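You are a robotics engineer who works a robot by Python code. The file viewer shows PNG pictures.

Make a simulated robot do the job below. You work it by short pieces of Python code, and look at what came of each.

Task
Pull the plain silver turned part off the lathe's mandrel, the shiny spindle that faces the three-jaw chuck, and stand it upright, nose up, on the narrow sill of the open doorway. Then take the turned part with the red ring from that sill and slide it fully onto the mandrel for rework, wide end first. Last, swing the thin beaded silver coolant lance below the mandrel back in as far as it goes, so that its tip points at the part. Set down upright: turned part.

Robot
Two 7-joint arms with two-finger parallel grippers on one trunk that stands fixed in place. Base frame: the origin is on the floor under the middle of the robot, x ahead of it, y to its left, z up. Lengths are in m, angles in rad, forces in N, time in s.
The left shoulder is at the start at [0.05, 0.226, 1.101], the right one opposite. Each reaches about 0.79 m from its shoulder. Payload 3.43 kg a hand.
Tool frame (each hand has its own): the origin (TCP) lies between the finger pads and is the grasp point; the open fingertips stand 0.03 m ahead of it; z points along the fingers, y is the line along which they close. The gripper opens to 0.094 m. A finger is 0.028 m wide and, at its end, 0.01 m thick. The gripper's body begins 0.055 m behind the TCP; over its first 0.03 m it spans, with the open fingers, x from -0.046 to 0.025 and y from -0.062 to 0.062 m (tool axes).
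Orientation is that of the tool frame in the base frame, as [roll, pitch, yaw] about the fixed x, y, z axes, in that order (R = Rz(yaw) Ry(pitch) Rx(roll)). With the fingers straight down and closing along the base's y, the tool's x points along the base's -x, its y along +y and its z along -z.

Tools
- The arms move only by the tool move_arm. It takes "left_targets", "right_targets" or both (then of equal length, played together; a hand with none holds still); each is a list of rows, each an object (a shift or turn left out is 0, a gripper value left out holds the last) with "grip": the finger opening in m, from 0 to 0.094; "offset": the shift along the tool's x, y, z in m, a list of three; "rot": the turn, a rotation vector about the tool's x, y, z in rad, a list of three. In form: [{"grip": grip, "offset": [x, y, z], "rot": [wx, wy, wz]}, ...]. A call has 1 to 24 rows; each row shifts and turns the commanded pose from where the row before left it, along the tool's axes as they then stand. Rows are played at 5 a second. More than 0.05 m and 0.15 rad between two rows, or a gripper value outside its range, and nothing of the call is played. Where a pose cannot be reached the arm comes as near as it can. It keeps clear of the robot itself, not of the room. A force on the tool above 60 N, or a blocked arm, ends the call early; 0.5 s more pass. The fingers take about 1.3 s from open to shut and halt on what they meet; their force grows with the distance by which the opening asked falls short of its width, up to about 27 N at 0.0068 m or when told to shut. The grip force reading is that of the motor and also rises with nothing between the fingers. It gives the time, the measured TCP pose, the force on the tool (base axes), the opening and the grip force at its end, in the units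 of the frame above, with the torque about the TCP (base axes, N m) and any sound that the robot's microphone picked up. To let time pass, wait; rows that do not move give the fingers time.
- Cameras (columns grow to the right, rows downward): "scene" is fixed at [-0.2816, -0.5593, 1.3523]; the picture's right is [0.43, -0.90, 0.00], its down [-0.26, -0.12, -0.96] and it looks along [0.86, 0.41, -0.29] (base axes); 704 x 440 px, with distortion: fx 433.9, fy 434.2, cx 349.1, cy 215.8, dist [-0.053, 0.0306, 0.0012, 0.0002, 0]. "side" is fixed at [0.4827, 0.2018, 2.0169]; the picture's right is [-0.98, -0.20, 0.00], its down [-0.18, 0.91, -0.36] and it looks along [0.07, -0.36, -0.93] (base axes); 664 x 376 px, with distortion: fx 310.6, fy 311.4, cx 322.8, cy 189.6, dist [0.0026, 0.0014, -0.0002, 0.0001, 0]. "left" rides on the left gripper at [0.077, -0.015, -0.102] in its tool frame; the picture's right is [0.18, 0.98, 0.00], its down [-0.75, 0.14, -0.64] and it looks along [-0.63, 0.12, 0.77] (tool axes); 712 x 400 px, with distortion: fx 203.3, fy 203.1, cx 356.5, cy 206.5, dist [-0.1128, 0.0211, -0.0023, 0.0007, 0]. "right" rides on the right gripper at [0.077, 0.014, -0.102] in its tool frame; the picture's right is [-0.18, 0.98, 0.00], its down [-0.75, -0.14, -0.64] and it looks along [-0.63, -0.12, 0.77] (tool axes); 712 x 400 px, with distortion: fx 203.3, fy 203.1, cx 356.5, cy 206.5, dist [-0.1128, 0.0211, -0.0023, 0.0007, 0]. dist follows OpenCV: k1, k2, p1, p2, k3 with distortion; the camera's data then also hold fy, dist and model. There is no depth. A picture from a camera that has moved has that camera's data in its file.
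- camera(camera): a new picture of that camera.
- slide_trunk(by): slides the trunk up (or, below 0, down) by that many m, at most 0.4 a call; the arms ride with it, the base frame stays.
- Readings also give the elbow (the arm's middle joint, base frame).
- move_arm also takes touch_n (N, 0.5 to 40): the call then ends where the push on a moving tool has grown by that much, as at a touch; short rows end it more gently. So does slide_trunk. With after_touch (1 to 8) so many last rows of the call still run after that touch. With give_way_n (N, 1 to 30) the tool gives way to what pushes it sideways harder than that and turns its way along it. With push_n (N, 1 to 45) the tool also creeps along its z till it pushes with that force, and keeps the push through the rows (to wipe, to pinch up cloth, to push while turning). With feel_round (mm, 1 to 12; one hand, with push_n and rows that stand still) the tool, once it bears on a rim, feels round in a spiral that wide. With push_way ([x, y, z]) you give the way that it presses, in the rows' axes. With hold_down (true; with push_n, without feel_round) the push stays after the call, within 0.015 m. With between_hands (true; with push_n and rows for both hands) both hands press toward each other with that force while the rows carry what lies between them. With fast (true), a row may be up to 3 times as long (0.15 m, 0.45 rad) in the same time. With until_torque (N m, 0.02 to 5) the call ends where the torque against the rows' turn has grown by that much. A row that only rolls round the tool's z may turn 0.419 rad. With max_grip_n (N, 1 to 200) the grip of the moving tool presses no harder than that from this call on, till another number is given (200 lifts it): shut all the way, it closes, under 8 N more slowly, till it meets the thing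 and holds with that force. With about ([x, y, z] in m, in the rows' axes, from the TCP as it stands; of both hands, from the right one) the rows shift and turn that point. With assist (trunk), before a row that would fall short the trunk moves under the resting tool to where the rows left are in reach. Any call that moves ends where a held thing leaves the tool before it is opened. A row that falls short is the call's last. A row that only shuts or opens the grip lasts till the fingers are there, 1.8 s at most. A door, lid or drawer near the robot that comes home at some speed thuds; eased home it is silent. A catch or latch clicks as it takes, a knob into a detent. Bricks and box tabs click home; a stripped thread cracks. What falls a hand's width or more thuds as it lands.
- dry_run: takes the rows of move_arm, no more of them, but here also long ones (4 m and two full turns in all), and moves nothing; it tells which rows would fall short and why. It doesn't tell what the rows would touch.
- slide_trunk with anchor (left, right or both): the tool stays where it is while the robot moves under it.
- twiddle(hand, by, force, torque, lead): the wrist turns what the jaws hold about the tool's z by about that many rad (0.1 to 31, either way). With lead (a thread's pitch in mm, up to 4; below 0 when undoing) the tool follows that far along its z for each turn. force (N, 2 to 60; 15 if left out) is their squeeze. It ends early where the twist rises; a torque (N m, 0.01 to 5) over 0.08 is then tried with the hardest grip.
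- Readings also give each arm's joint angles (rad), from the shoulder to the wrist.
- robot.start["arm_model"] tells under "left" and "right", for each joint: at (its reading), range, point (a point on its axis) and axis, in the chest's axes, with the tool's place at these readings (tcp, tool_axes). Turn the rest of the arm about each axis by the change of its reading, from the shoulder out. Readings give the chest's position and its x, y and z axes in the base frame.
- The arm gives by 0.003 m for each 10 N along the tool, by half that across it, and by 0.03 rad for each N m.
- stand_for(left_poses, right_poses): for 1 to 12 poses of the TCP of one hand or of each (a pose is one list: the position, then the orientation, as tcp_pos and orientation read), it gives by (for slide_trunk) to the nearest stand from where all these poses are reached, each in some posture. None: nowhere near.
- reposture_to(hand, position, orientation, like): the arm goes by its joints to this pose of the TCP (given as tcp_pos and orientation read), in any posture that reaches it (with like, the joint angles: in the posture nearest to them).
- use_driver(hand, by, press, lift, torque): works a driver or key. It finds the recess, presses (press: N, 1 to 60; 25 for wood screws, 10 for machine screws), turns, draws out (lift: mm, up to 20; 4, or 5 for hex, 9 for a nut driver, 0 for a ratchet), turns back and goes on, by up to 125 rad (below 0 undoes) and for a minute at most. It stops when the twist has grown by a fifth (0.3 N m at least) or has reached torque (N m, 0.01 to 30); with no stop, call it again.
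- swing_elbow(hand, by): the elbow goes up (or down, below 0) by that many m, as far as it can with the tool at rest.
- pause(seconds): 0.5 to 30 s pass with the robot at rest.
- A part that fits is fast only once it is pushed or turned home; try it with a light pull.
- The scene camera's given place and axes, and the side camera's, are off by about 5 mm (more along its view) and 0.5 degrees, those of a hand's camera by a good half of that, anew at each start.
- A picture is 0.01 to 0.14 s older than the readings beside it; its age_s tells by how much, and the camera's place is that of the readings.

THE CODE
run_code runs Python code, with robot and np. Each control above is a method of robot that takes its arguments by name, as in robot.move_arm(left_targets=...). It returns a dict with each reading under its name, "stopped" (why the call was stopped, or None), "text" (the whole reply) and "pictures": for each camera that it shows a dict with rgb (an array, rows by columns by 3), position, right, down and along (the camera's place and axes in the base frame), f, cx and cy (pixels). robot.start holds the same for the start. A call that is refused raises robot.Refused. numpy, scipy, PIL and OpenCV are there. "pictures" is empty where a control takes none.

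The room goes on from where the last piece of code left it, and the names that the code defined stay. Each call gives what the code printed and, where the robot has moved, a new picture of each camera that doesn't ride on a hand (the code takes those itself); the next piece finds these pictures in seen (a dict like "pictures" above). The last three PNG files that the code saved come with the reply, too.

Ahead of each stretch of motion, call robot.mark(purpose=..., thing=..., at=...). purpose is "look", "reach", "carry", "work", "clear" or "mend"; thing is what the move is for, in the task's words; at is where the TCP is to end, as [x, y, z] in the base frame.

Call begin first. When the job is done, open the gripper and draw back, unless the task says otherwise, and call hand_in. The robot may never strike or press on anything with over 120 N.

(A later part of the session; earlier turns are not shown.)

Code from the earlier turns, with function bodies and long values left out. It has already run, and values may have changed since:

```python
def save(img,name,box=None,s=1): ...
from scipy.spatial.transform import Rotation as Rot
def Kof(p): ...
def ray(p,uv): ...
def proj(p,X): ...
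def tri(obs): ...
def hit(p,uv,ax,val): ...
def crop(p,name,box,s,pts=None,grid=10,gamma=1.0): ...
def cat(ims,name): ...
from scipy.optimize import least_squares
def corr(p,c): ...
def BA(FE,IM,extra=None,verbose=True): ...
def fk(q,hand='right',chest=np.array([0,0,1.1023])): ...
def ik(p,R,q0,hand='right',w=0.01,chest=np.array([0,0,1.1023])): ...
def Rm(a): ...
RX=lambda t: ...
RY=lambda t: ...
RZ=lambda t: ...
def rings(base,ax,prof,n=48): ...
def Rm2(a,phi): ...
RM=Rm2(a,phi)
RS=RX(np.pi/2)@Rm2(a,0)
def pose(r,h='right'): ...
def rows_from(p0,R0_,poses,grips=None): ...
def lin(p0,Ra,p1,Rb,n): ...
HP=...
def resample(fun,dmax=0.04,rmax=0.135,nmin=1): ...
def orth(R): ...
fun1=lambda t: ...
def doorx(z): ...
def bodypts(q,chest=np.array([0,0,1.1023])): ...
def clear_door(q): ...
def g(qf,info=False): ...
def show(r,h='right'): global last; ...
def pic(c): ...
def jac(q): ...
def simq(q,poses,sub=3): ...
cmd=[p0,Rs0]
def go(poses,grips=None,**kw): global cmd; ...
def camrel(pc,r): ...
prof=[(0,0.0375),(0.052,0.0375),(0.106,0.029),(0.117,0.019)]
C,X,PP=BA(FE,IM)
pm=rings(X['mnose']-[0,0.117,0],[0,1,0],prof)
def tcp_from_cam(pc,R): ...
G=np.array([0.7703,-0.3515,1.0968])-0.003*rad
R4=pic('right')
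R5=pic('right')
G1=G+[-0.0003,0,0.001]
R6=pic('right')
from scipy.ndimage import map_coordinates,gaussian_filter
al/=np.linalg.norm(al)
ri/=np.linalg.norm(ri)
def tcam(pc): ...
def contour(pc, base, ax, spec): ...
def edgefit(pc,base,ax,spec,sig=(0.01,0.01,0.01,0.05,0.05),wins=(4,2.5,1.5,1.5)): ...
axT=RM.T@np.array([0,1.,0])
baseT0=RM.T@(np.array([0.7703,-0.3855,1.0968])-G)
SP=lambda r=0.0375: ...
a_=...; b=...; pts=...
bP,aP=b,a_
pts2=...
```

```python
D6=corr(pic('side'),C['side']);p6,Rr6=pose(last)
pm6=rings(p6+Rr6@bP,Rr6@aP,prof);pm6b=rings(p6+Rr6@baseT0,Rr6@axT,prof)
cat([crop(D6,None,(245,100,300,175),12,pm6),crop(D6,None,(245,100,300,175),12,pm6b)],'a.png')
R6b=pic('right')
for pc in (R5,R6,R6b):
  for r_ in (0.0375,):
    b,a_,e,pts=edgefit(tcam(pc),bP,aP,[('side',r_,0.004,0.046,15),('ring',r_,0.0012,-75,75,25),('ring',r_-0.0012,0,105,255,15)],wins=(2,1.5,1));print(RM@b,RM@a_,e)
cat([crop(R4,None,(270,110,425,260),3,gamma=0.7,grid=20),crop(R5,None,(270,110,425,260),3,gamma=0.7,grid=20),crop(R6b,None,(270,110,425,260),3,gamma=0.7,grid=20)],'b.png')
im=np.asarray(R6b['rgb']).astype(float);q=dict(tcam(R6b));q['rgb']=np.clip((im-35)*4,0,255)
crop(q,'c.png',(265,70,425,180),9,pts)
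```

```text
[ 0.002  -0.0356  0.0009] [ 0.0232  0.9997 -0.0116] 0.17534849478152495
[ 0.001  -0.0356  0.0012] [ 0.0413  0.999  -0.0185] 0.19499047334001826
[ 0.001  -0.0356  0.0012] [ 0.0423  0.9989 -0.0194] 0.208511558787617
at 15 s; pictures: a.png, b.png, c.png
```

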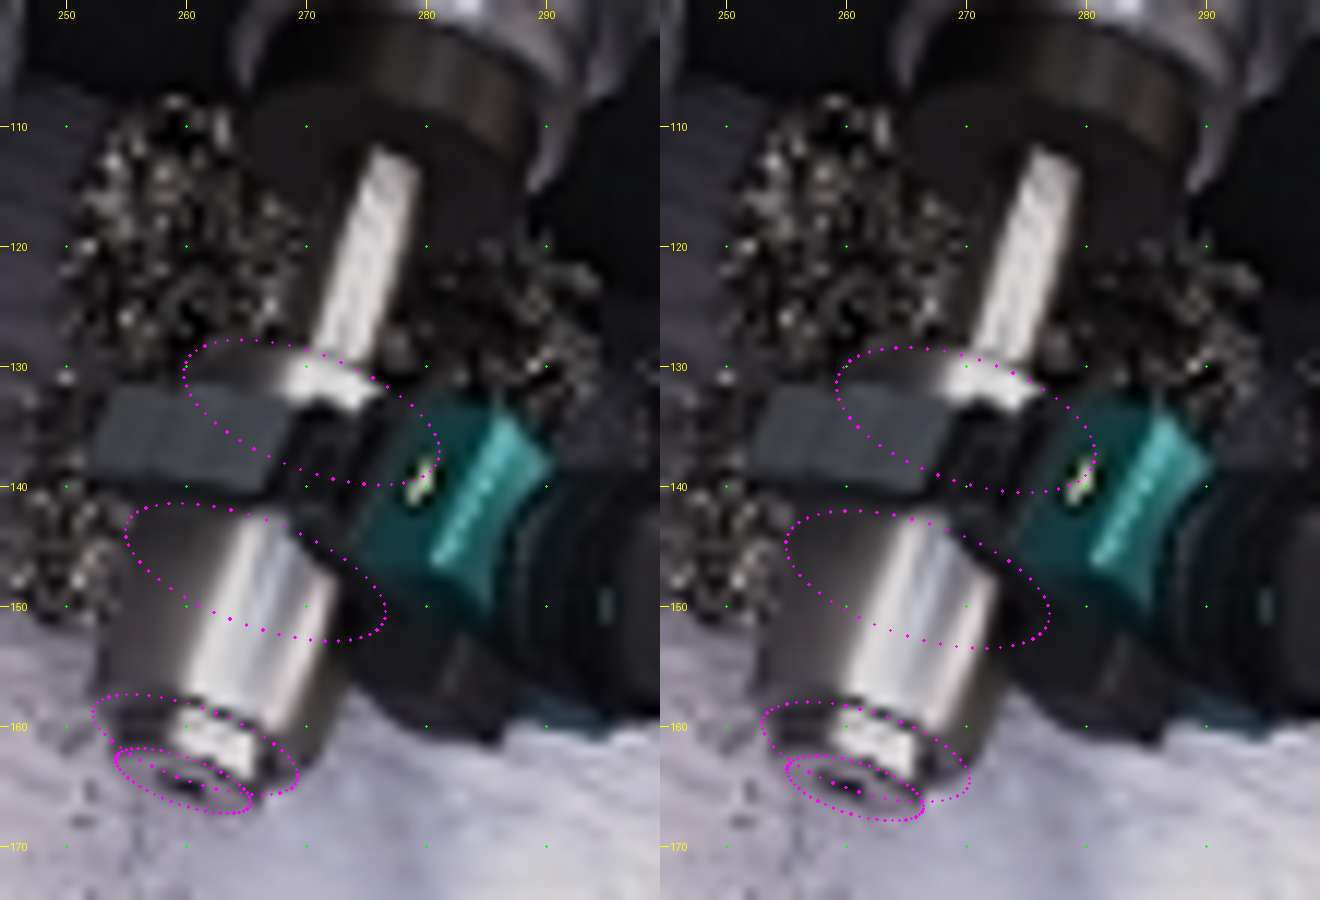

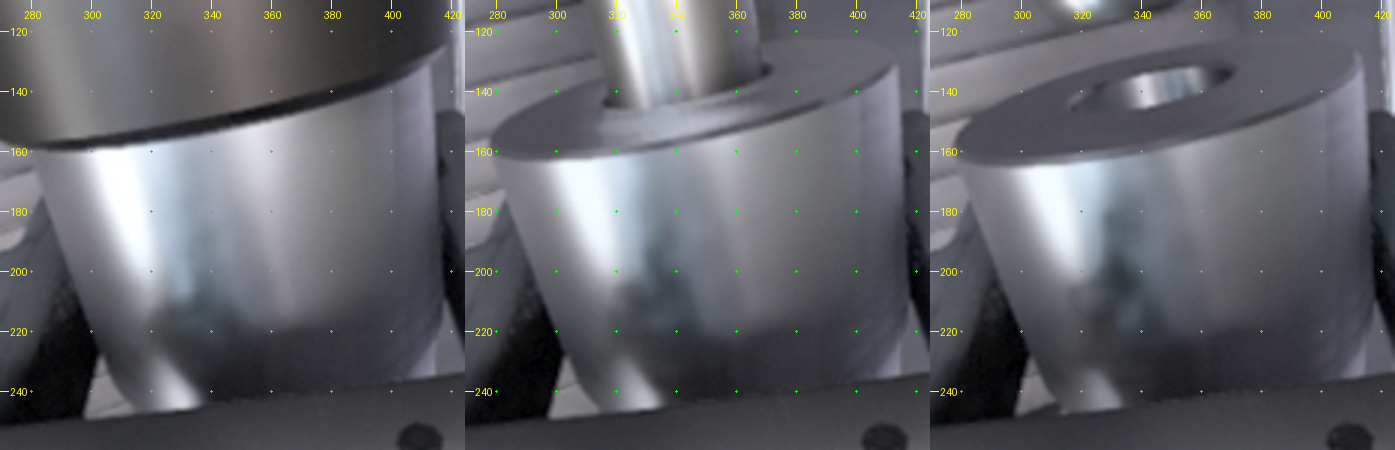

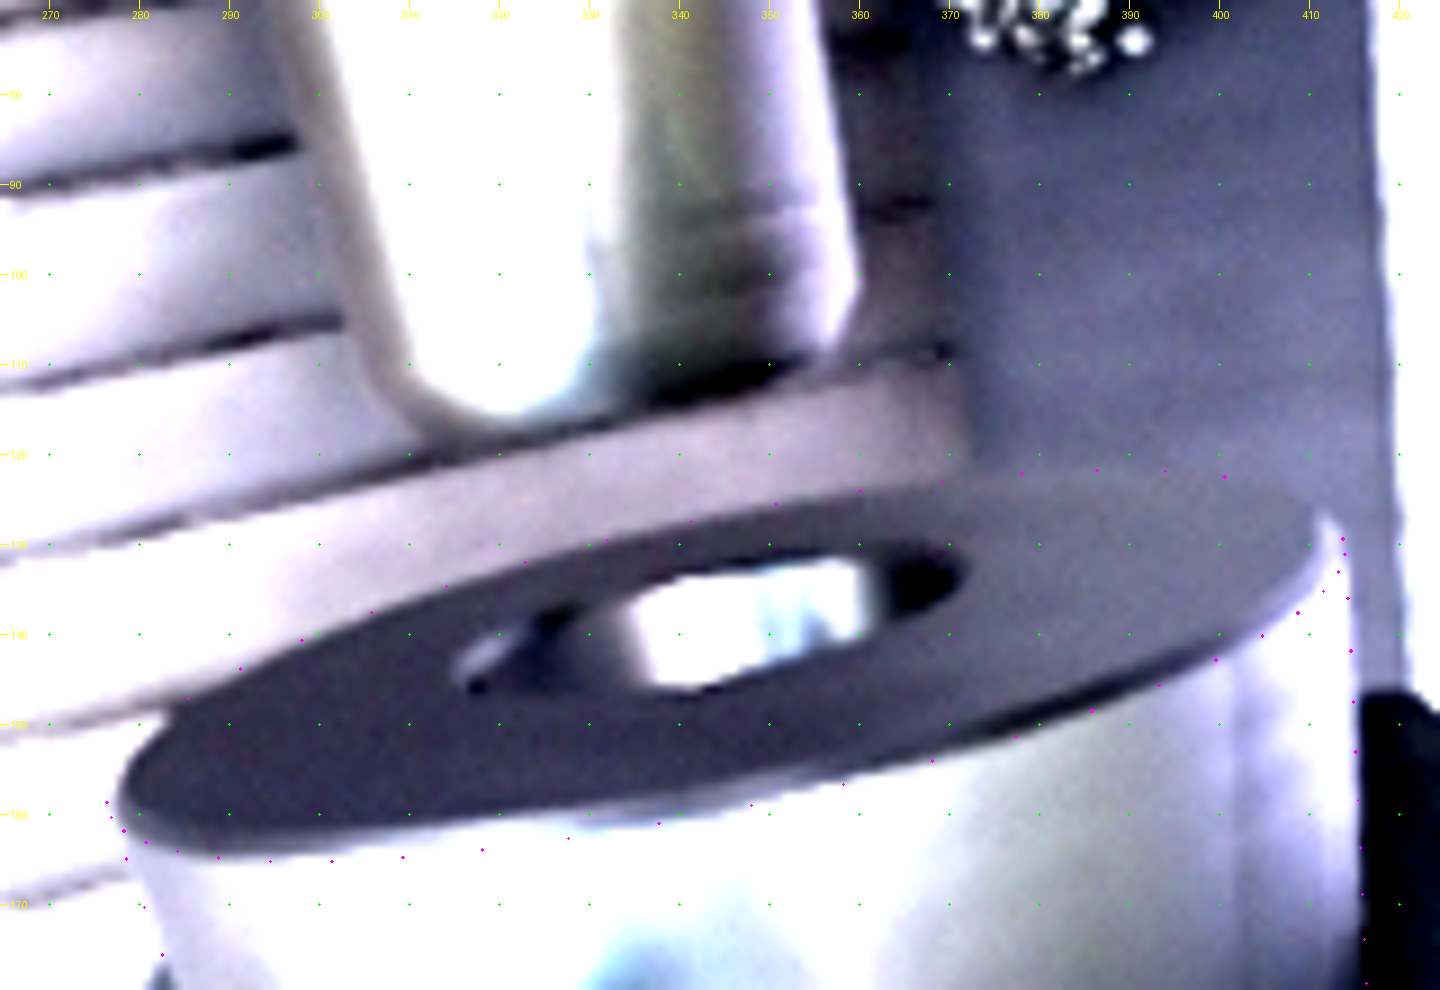

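```python
SP=lambda r_=0.0375:[('side',r_,0.004,0.046,15),('ring',r_,0.0012,-75,75,25),('ring',r_-0.0012,0,105,255,15)]
bP,aP,e,_=edgefit(tcam(R6b),bP,aP,SP(),wins=(2,1.5,1))
def align(R,aT,target):
    v=R@aT;c=np.cross(v,target);s_=np.linalg.norm(c)
    return Rot.from_rotvec(c/s_*np.arcsin(s_)).as_matrix()@R
def bez(Ps,t):
    Ps=[np.array(p,float) for p in Ps]
    while len(Ps)>1: Ps=[a_+(b-a_)*t for a_,b in zip(Ps,Ps[1:])]
    return Ps[0]
def slerp(Ra,Rb,s): return Ra@Rot.from_rotvec(Rot.from_matrix(Ra.T@Rb).as_rotvec()*s).as_matrix()
sm=lambda t:(lambda u:u*u*(3-2*u))(np.clip(t,0,1))
def ease(n,k=0.5): 
    t=np.arange(1,n+1)/n;return (1-k)*t+k*sm(t)
def chk(pa):
    rr=rows_from(*cmd,pa);print('n',len(rr),'max',max(np.linalg.norm(x['offset']) for x in rr),max(np.linalg.norm(x['rot']) for x in rr));t=robot.dry_run(right_targets=rr)['text'];print(t);return t.startswith('every')
RS1=align(RS,aP,np.array([0,0,1.]))
spot=np.array([0.513,-0.035,0.746])
Tp=spot-RS1@bP;hov=Tp+[0,0,0.03]
pa=[(bez([cmd[0],[0.73,-0.12,1.09],[hov[0],hov[1],1.03],hov],t),slerp(cmd[1],RS1,0.5*sm(t/0.9)+0.5*min(t/0.9,1))) for t in ease(22)]
if chk(pa):
    robot.mark(purpose='carry',thing='plain silver turned part',at=Tp.tolist())
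    r=go(pa);R7=pic('right')
    b,a_,e,pts=edgefit(tcam(R7),bP,aP,SP(),wins=(3,2,1.5,1));print(RM@b,RM@a_,e)
    p,R=pose(r);print('base',p+R@b,'axis',R@a_)
    crop(tcam(R7),'a.png',(0,0,712,400),2,pts,grid=50,gamma=0.6)
```

```text
n 22 max 0.028635589662317548 0.12795836043095318
every row is in reach
stopped None t 19.4 p [0.5125, -0.035, 0.8078] o [-3.138, 1.407, -3.135] F [-0.4, -0.1, -5.9] T [0.03, 0.03, 0.02] w 0.0799 gf 26.9
  q [0.302, 0.208, -0.946, 1.705, -0.916, -1.004, 1.295] elbow [0.149, -0.2735, 0.8195] chest [0.0008, -0.0008, 1.102]
  > right joints allow a turn about the tool's z of: [1.222, -5.585]
  err [ 0.0016 -0.0016 -0.0038] [-0.0003  0.0009  0.0031]
[ 0.001  -0.0366  0.0012] [ 0.0445  0.9989 -0.0175] 0.20885278357713544
base [ 0.5146 -0.0365  0.7712] axis [ 0.0021 -0.0023  1.    ]
at 19 s; pictures: scene, side, a.png
```

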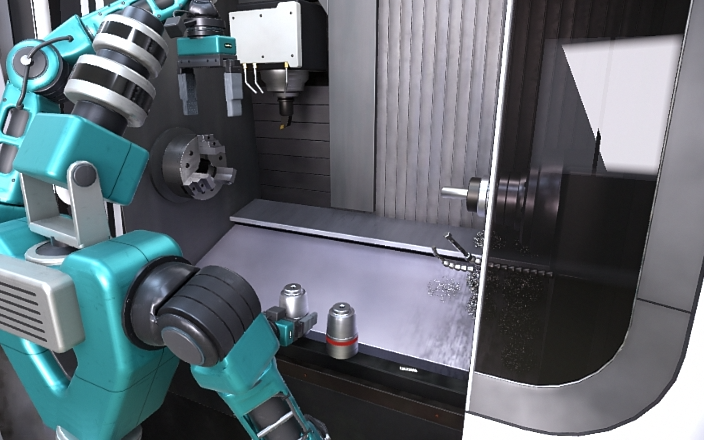

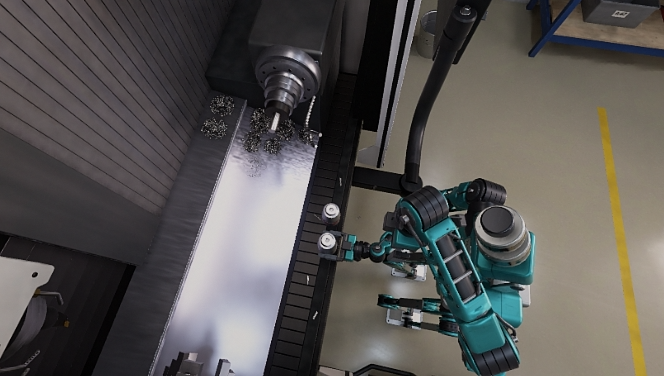

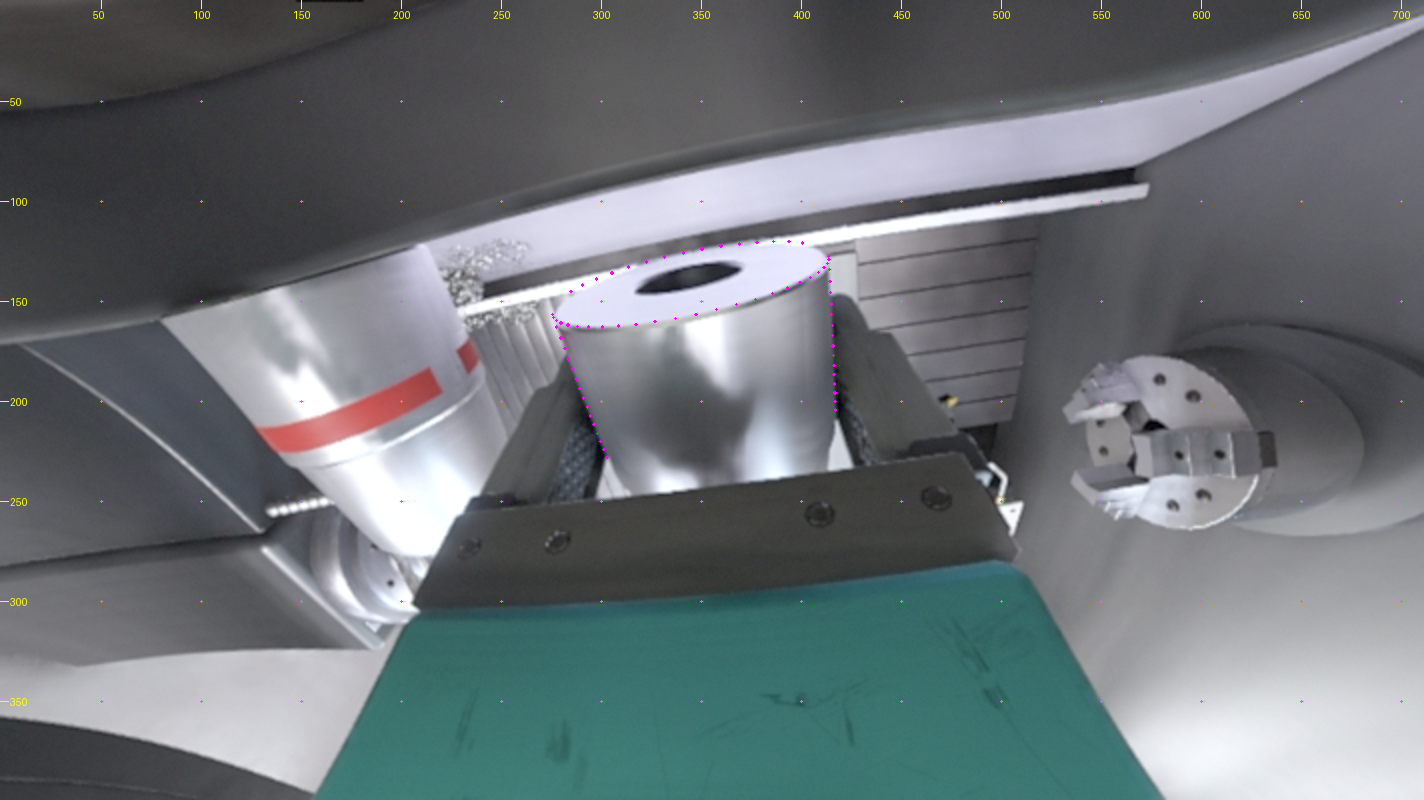

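```python
D7=corr(seen['side'],C['side']);S7=corr(seen['scene'],C['scene'])
sl=np.array([[x,y,0.746] for x in (0.490,0.534) for y in np.arange(-0.25,0.15,0.01)])
pz=np.vstack([rings(p+R@b,R@a_,prof[2:]),sl,rings(X['rednose']-[0,0,0.117],[0,0,1],prof[2:])])
cat([crop(D7,None,(305,190,355,275),11,pz,gamma=0.6),crop(S7,None,(270,275,365,365),10,pz,gamma=0.6)],'a.png')
```

```text
at 19 s; pictures: a.png
```

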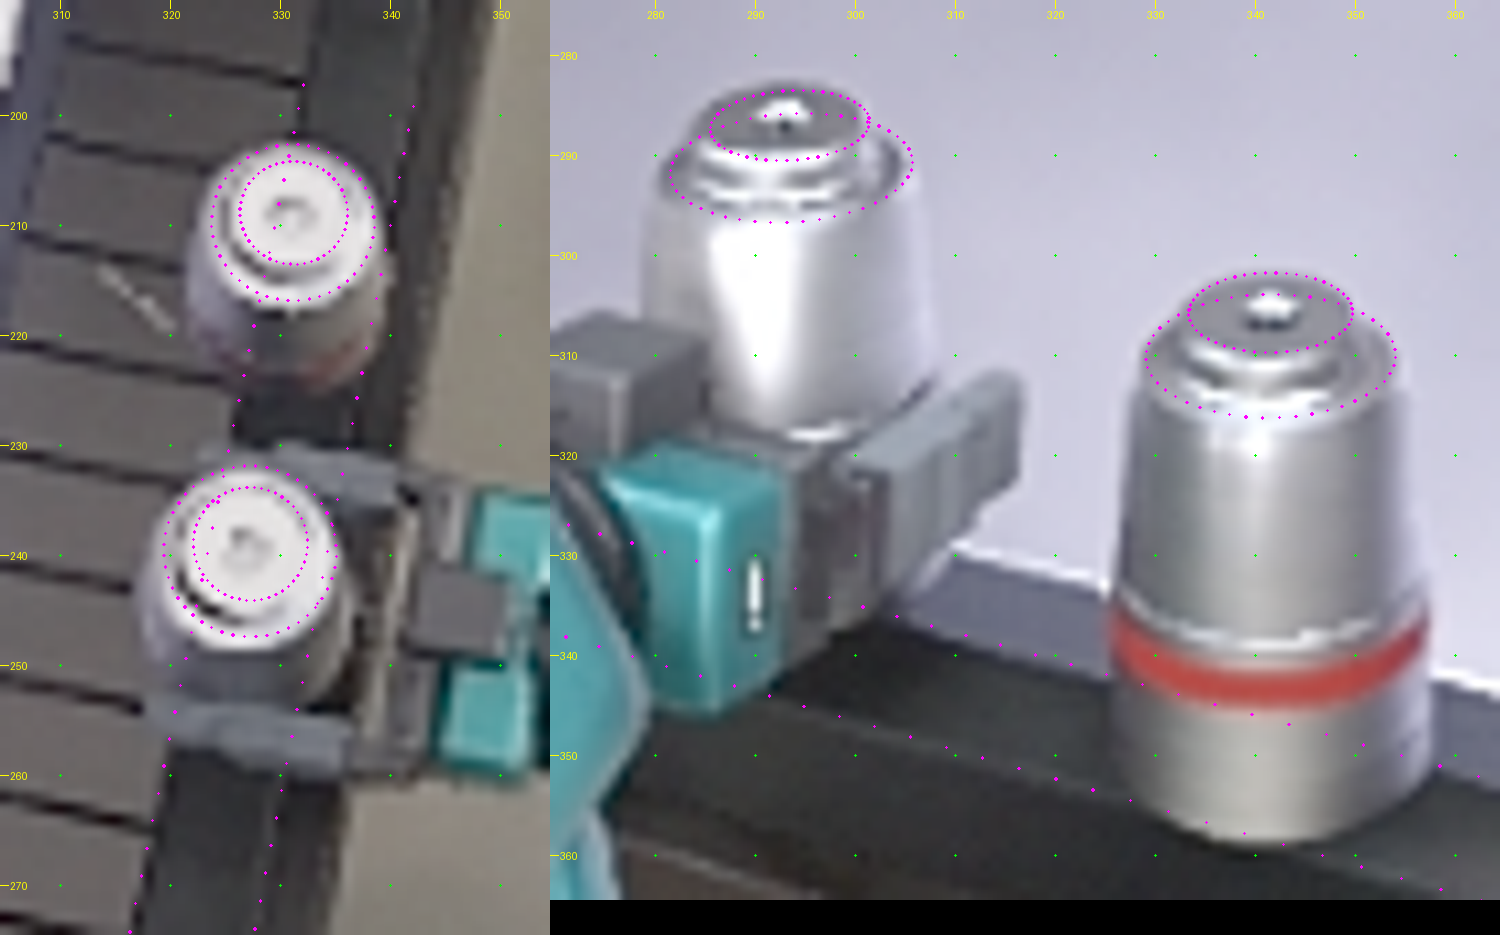

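```python
c0=cmd[0].copy()
r=go([(c0+[0,0,-d],RS1) for d in (0.005,0.01,0.015,0.019,0.022,0.024,0.026,0.0275,0.029,0.0305,0.032,0.0335,0.035)],touch_n=5)
R8=pic('right');b,a_,e,pts=edgefit(tcam(R8),b,a_,SP()[:1],wins=(2,1.5,1),sig=(1e-4,.01,.01,.01,.01));p,R=pose(r);print('base',p+R@b,'axis',R@a_)
crop(tcam(R8),'a.png',(0,0,712,400),2,pts,grid=50,gamma=0.6)
```

```text
stopped stopped in row 13 (right hand): the force on the tool changed by as much as was asked; the commanded pose now lies on the row's line, as far along as the tool got t 22.4 p [0.5096, -0.0333, 0.7827] o [-3.135, 1.416, -3.127] F [-0.2, -0.6, 0.0] T [-0.02, -0.01, -0.03] w 0.0799 gf 26.5
  q [0.281, 0.195, -0.953, 1.62, -1.002, -0.958, 1.393] elbow [0.1457, -0.2686, 0.8164] chest [0.0004, 0.0014, 1.1017]
  > right joints allow a turn about the tool's z of: [1.222, -5.585]
  > stopped in row 13 (right hand): the force on the tool changed by as much as was asked; the commanded pose now lies on the row's line, as far along as the tool got
  err [-0.0013  0.0001  0.0061] [-0.0007 -0.0081  0.0081]
base [ 0.5125 -0.0349  0.7461] axis [-0.02   -0.0004  0.9998]
at 22 s; pictures: scene, side, a.png
```

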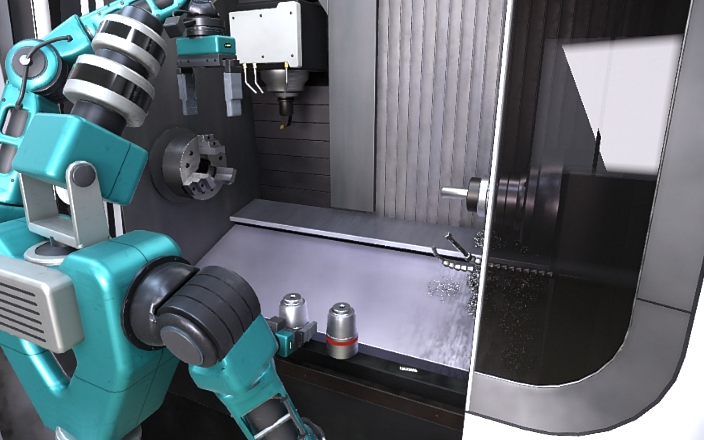

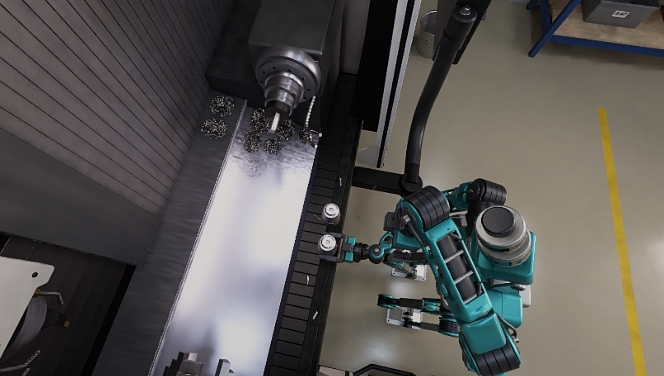

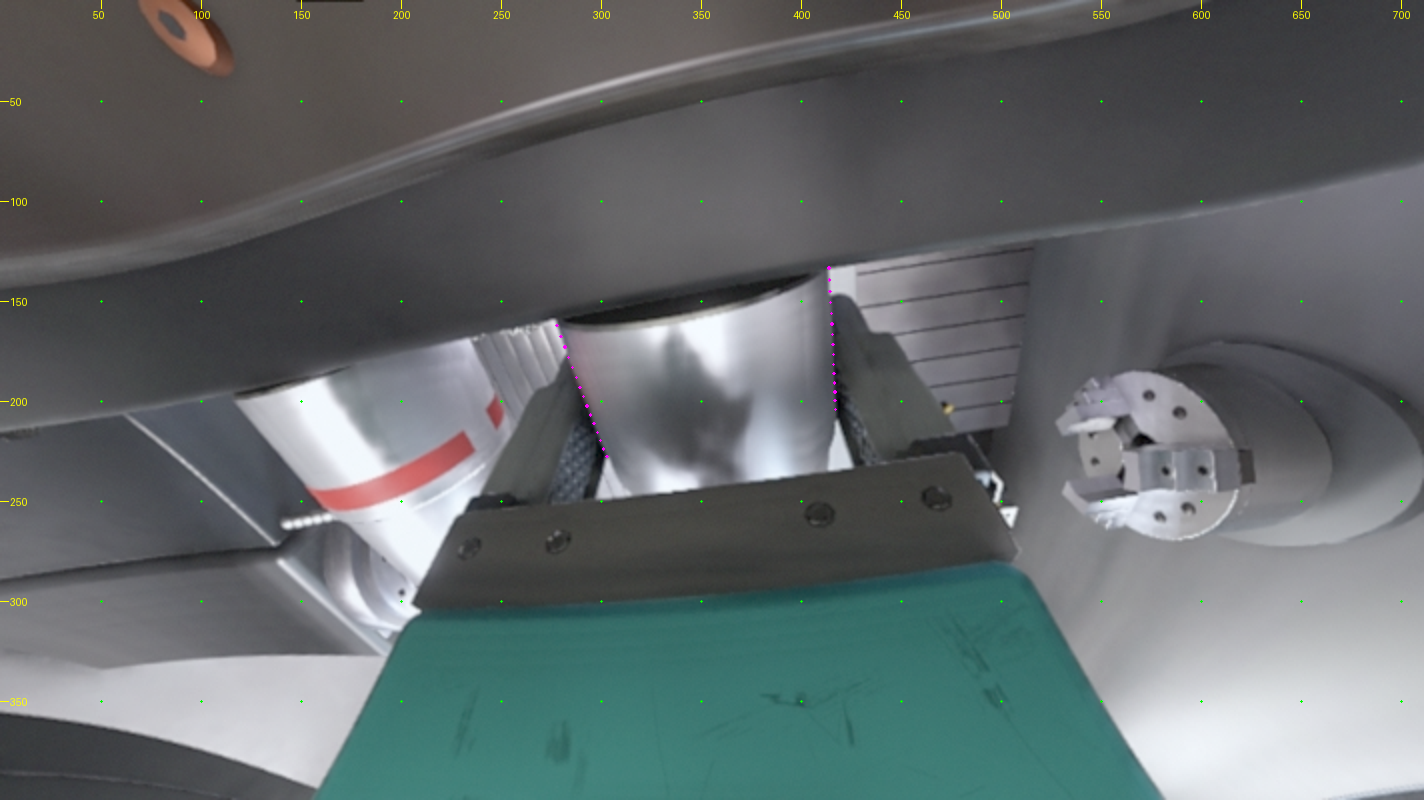

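```python
cmd=[np.array([c0[0],c0[1],0.7825]),RS1]
redb=X['rednose']-[0,0,0.117]
GR=redb+[-0.002,0,0.038]
A=np.array([0.435,c0[1],0.786]);B=np.array([0.44,GR[1],GR[2]+0.002])
pa1=[(cmd[0].copy(),RS1)]+[(cmd[0]+(A-cmd[0])*s,RS1) for s in (0.1,0.3,0.55,0.8,1)]
pa2=[(bez([A,A+[-0.04,0,0.003],B+[-0.045,0,0.003],B],t),slerp(RS1,RS,t)) for t in np.arange(1,9)/8]
if chk(pa1+pa2):
    robot.mark(purpose='clear',thing='plain silver turned part',at=A.tolist())
    r=go(pa1,[0.094]+[None]*5)
    if r['stopped'] is None:
        robot.mark(purpose='reach',thing='turned part with the red ring',at=GR.tolist())
        r=go(pa2)
    R9=pic('right');p,R=pose(r)
    SPR=[('side',0.0375,0.006,0.032,15)]
    b,a_,e,pts=edgefit(tcam(R9),R.T@(redb-p),R.T@[0,0,1.],SPR,sig=(1e-4,.01,.01,.002,.002));print('red base',p+R@b,R@a_,e,'cmd-based',cmd[0]+cmd[1]@b)
    crop(tcam(R9),'a.png',(180,50,640,300),3,pts,grid=50,gamma=0.7)
```

```text
n 14 max 0.023516048599628775 0.005818407900855069
every row is in reach
stopped None t 24.3 p [0.4358, -0.0314, 0.7862] o [-3.119, 1.411, -3.122] F [0.1, 0.1, -0.9] T [-0.03, 0.0, 0.02] w 0.0938 gf 0.2
  q [0.12, 0.25, -1.021, 1.833, -1.093, -1.082, 1.356] elbow [0.0974, -0.2854, 0.8047] chest [0.0004, 0.0015, 1.1015]
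  > right joints allow a turn about the tool's z of: [0.698, -5.585]
  err [0.0008 0.002  0.0002] [-0.0033 -0.0031 -0.0027]
stopped None t 26.4 p [0.4385, -0.1621, 0.7849] o [-3.124, 1.363, -3.126] F [0.5, -0.3, -0.7] T [0.01, 0.02, -0.01] w 0.0938 gf 0.1
  q [0.042, 0.635, -0.855, 2.032, -0.895, -0.953, 1.44] elbow [0.0714, -0.3929, 0.8488] chest [0.0003, 0.0014, 1.1021]
  > right joints allow a turn about the tool's z of: [2.269, -5.411]
  err [-0.0015 -0.0013 -0.001 ] [-0.0036 -0.0017 -0.0016]
red base [ 0.522  -0.1633  0.7462] [ 0.     -0.0001  1.    ] 0.1505685142889618 cmd-based [ 0.5235 -0.1618  0.747 ]
at 26 s; pictures: scene, side, a.png
```

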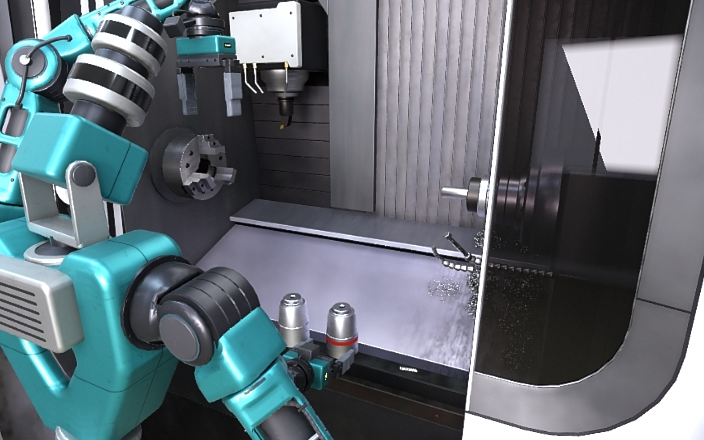

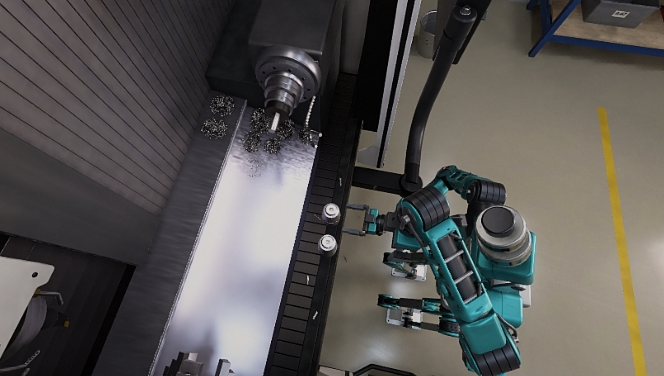

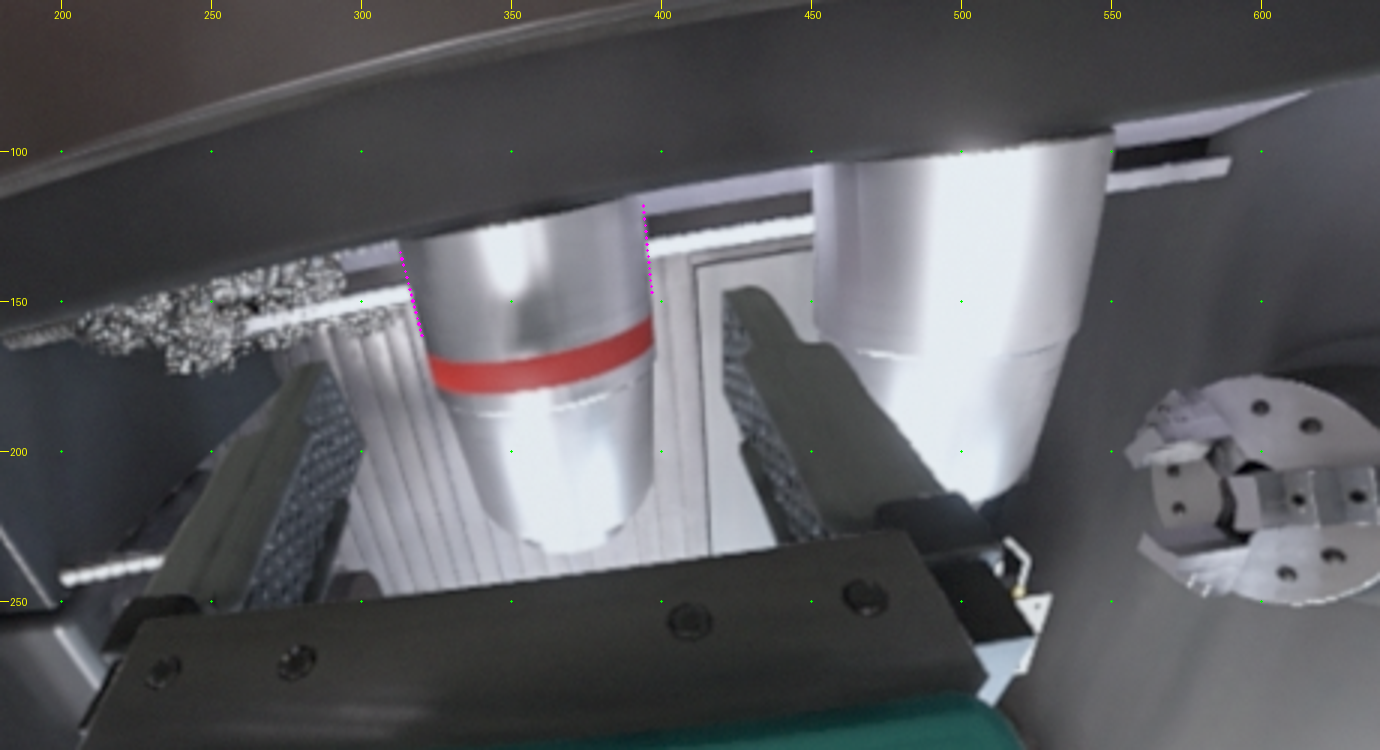

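```python
GR=np.array([0.521,-0.1604,0.785]);c0=cmd[0].copy()
robot.mark(purpose='reach',thing='turned part with the red ring',at=GR.tolist())
pa=[(c0+(GR-c0)*s,RS) for s in (0.12,0.32,0.55,0.75,0.9,0.98,1,1)]
r=go(pa,[None]*7+[0.0])
R10=pic('right');p,R=pose(r)
b,a_,e,pts=edgefit(tcam(R10),R.T@(redb-p),R.T@[0,0,1.],SPR,sig=(1e-4,.01,.01,.002,.002));print('red base',p+R@b,R@a_,e,b)
crop(tcam(R10),'a.png',(180,50,640,300),3,pts,grid=50,gamma=0.7)
```

```text
stopped None t 29.1 p [0.5204, -0.1616, 0.7863] o [-3.126, 1.363, -3.126] F [0.2, -0.5, 0.1] T [0.04, -0.11, 0.02] w 0.0795 gf 26.1
  q [0.244, 0.541, -0.831, 1.805, -0.757, -0.843, 1.391] elbow [0.1295, -0.3726, 0.8432] chest [0.0004, 0.0014, 1.1021]
  > right joints allow a turn about the tool's z of: [2.269, -5.411]
  err [-0.0006 -0.0012  0.0013] [-0.0032 -0.0017  0.0003]
red base [ 0.5233 -0.1635  0.7459] [-0.0002  0.0001  1.    ] 0.19988778730345944 [ 0.0389 -0.0018  0.0112]
at 29 s; pictures: scene, side, a.png
```

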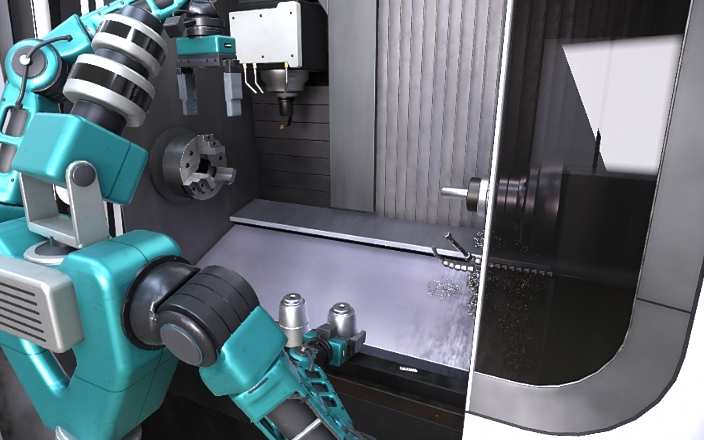

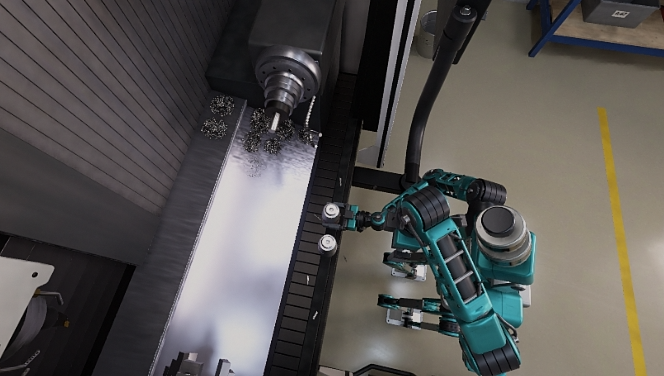

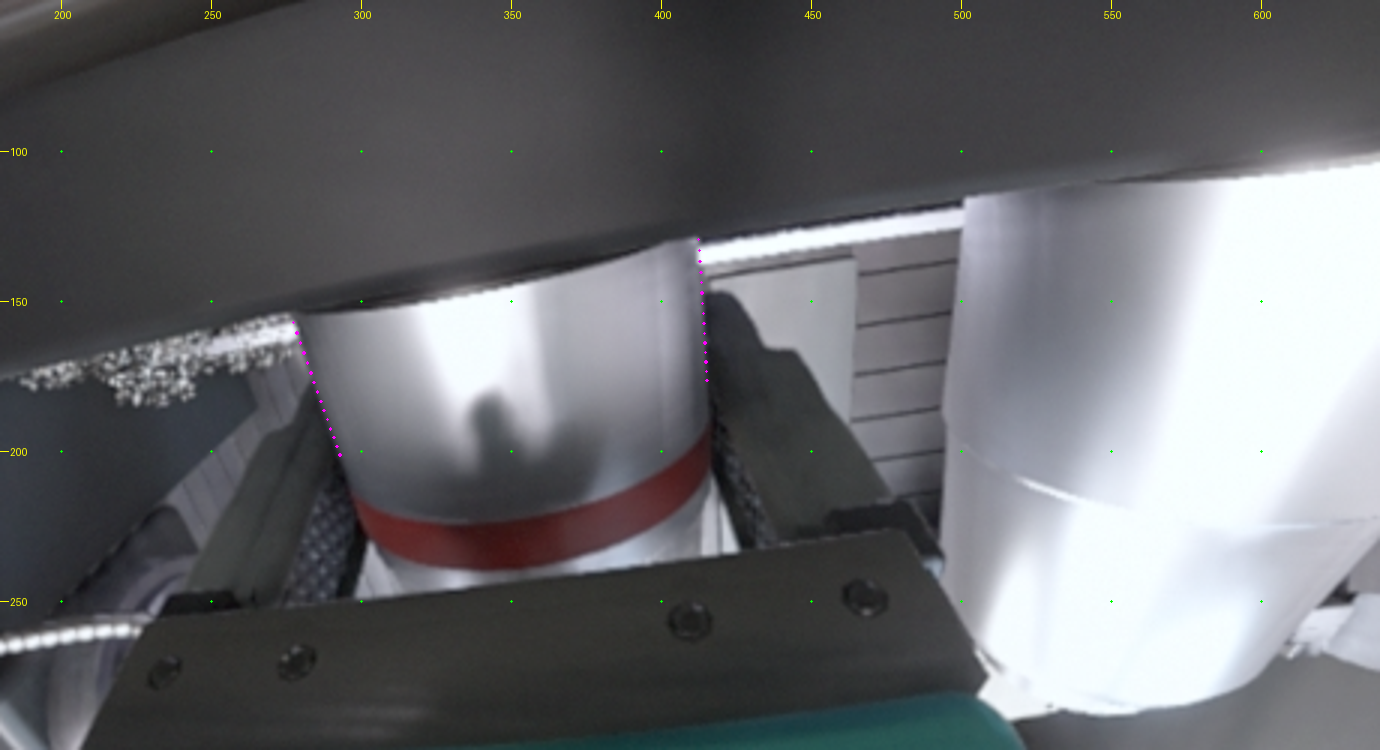

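```python
bR,aR=b,a_
H=np.array([0.7665,-0.269,1.1015]);c0=cmd[0].copy()
rf=lambda t:0.5*sm((t-0.12)/0.83)+0.5*np.clip((t-0.12)/0.83,0,1)
pa=[(bez([c0,c0+[0,0,0.2],[0.72,-0.16,1.1],H],t),slerp(RS,RM,rf(t))) for t in ease(23)]
print([np.round(x[0],2).tolist() for x in pa[::3]])
print('lance clr',min(np.linalg.norm(p_+R_@np.array(c)-X[k])-r_ for p_,R_ in pa for c,r_ in HP for k in ('tipA','tipB')))
if chk(pa):
    robot.mark(purpose='carry',thing='turned part with the red ring',at=H.tolist())
    r=go(pa);R11=pic('right');p,R=pose(r)
    SPR2=[('side',0.0375,0.004,0.032,15)]+SP()[1:]
    bR,aR,e,pts=edgefit(tcam(R11),bR,aR,SPR2,wins=(3,2,1.5,1));print(RM@bR,RM@aR,e)
    crop(tcam(R11),'a.png',(260,0,440,260),5,pts,grid=20,gamma=0.7)
```

```text
[[0.52, -0.16, 0.8], [0.53, -0.16, 0.86], [0.56, -0.16, 0.92], [0.6, -0.17, 0.99], [0.65, -0.18, 1.04], [0.7, -0.2, 1.08], [0.74, -0.23, 1.1], [0.76, -0.26, 1.1]]
lance clr 0.0789215697004095
n 23 max 0.026437757560084513 0.1316757282638962
every row is in reach
stopped None t 34.8 p [0.7664, -0.27, 1.101] o [-1.994, -0.092, -1.766] F [0.1, 0.4, -10.8] T [-0.15, 0.04, -0.04] w 0.0795 gf 27.1
  q [1.527, 0.428, -1.138, 0.934, 0.515, -0.991, -0.86] elbow [0.3334, -0.3345, 1.0985] chest [0.0009, -0.0006, 1.1015]
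  > right joints allow a turn about the tool's z of: [4.887, -2.443]
  err [-0.0001 -0.001  -0.0005] [-0.0048 -0.0038 -0.0045]
[ 0.0035 -0.0384  0.0005] [-0.0056  1.      0.0024] 0.19409953349609457
at 35 s; pictures: scene, side, a.png
```

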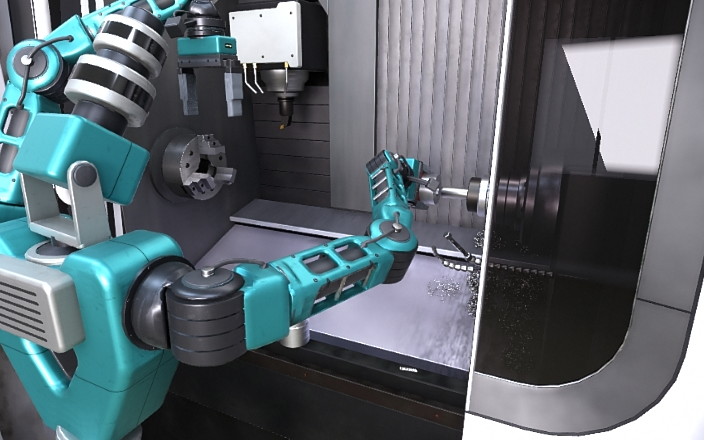

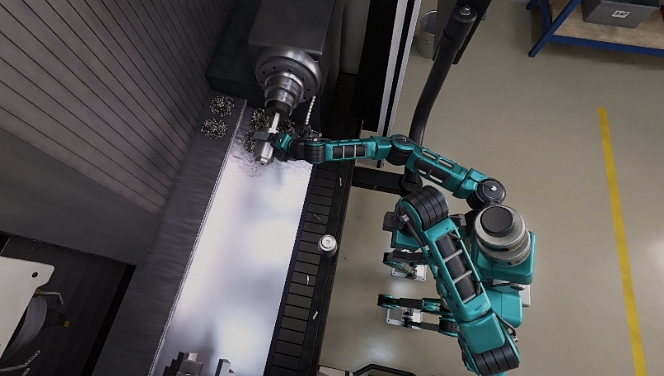

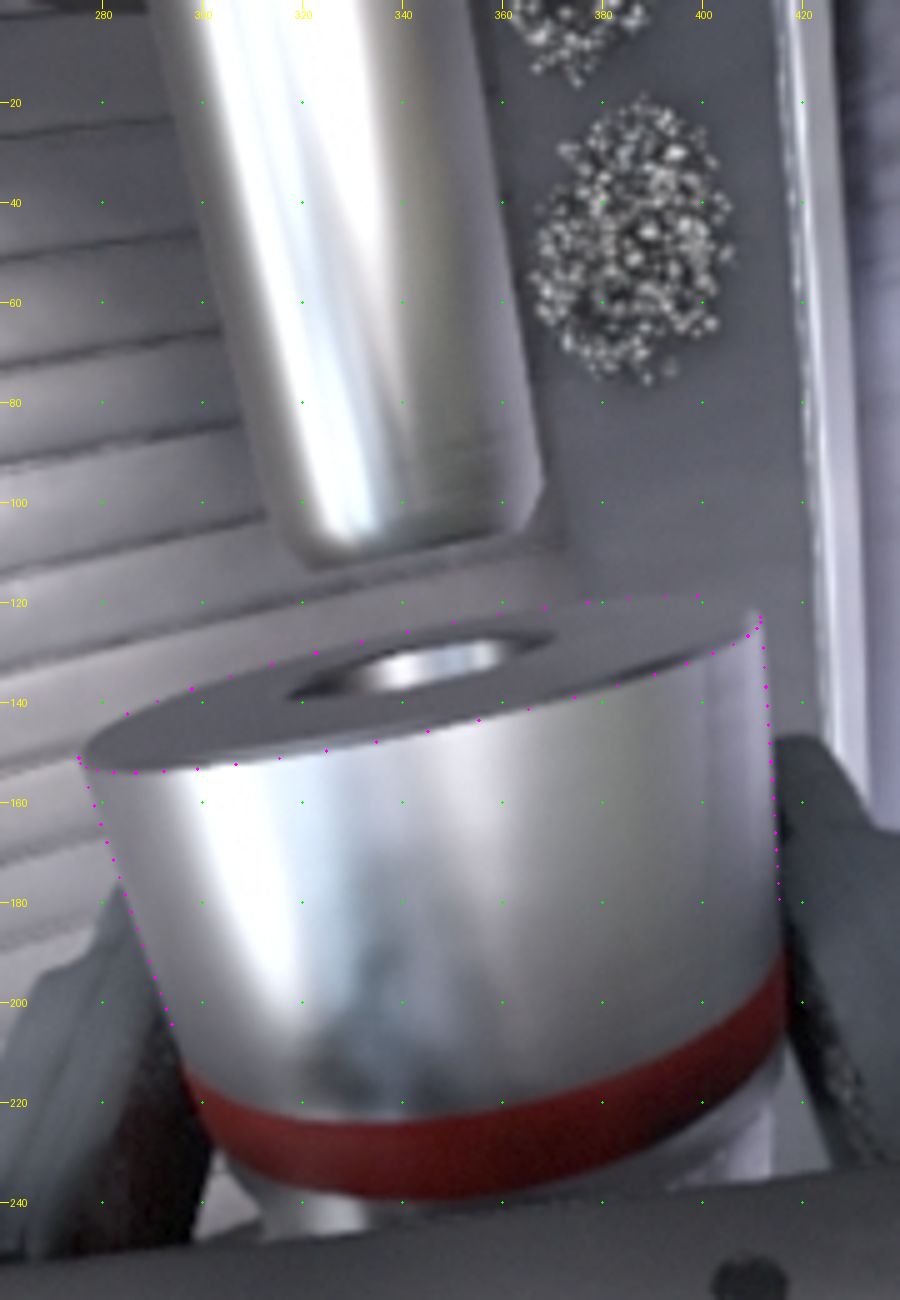

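```python
def avgpic(c,n=5):
    rs=[robot.camera(camera=c) for _ in range(n)];q=dict(rs[-1]['pictures'][c]);q['rgb']=np.mean([np.asarray(x['pictures'][c]['rgb'],float) for x in rs],0)
    print([x.get('right_wrist_force') for x in rs],rs[-1].get('clock'),rs[-1].get('right_tcp_pos'));return q
R11=avgpic('right')
q=dict(tcam(R11));q['rgb']=np.clip((R11['rgb']-35)*3.5,0,255)
crop(q,'a.png',(275,0,395,150),8)
q=dict(tcam(R5));q['rgb']=np.clip((R5['rgb'].astype(float)-35)*3.5,0,255)
crop(q,'b.png',(285,70,395,160),10)
```

```text
[None, None, None, None, None] None None
at 35 s; pictures: a.png, b.png
```

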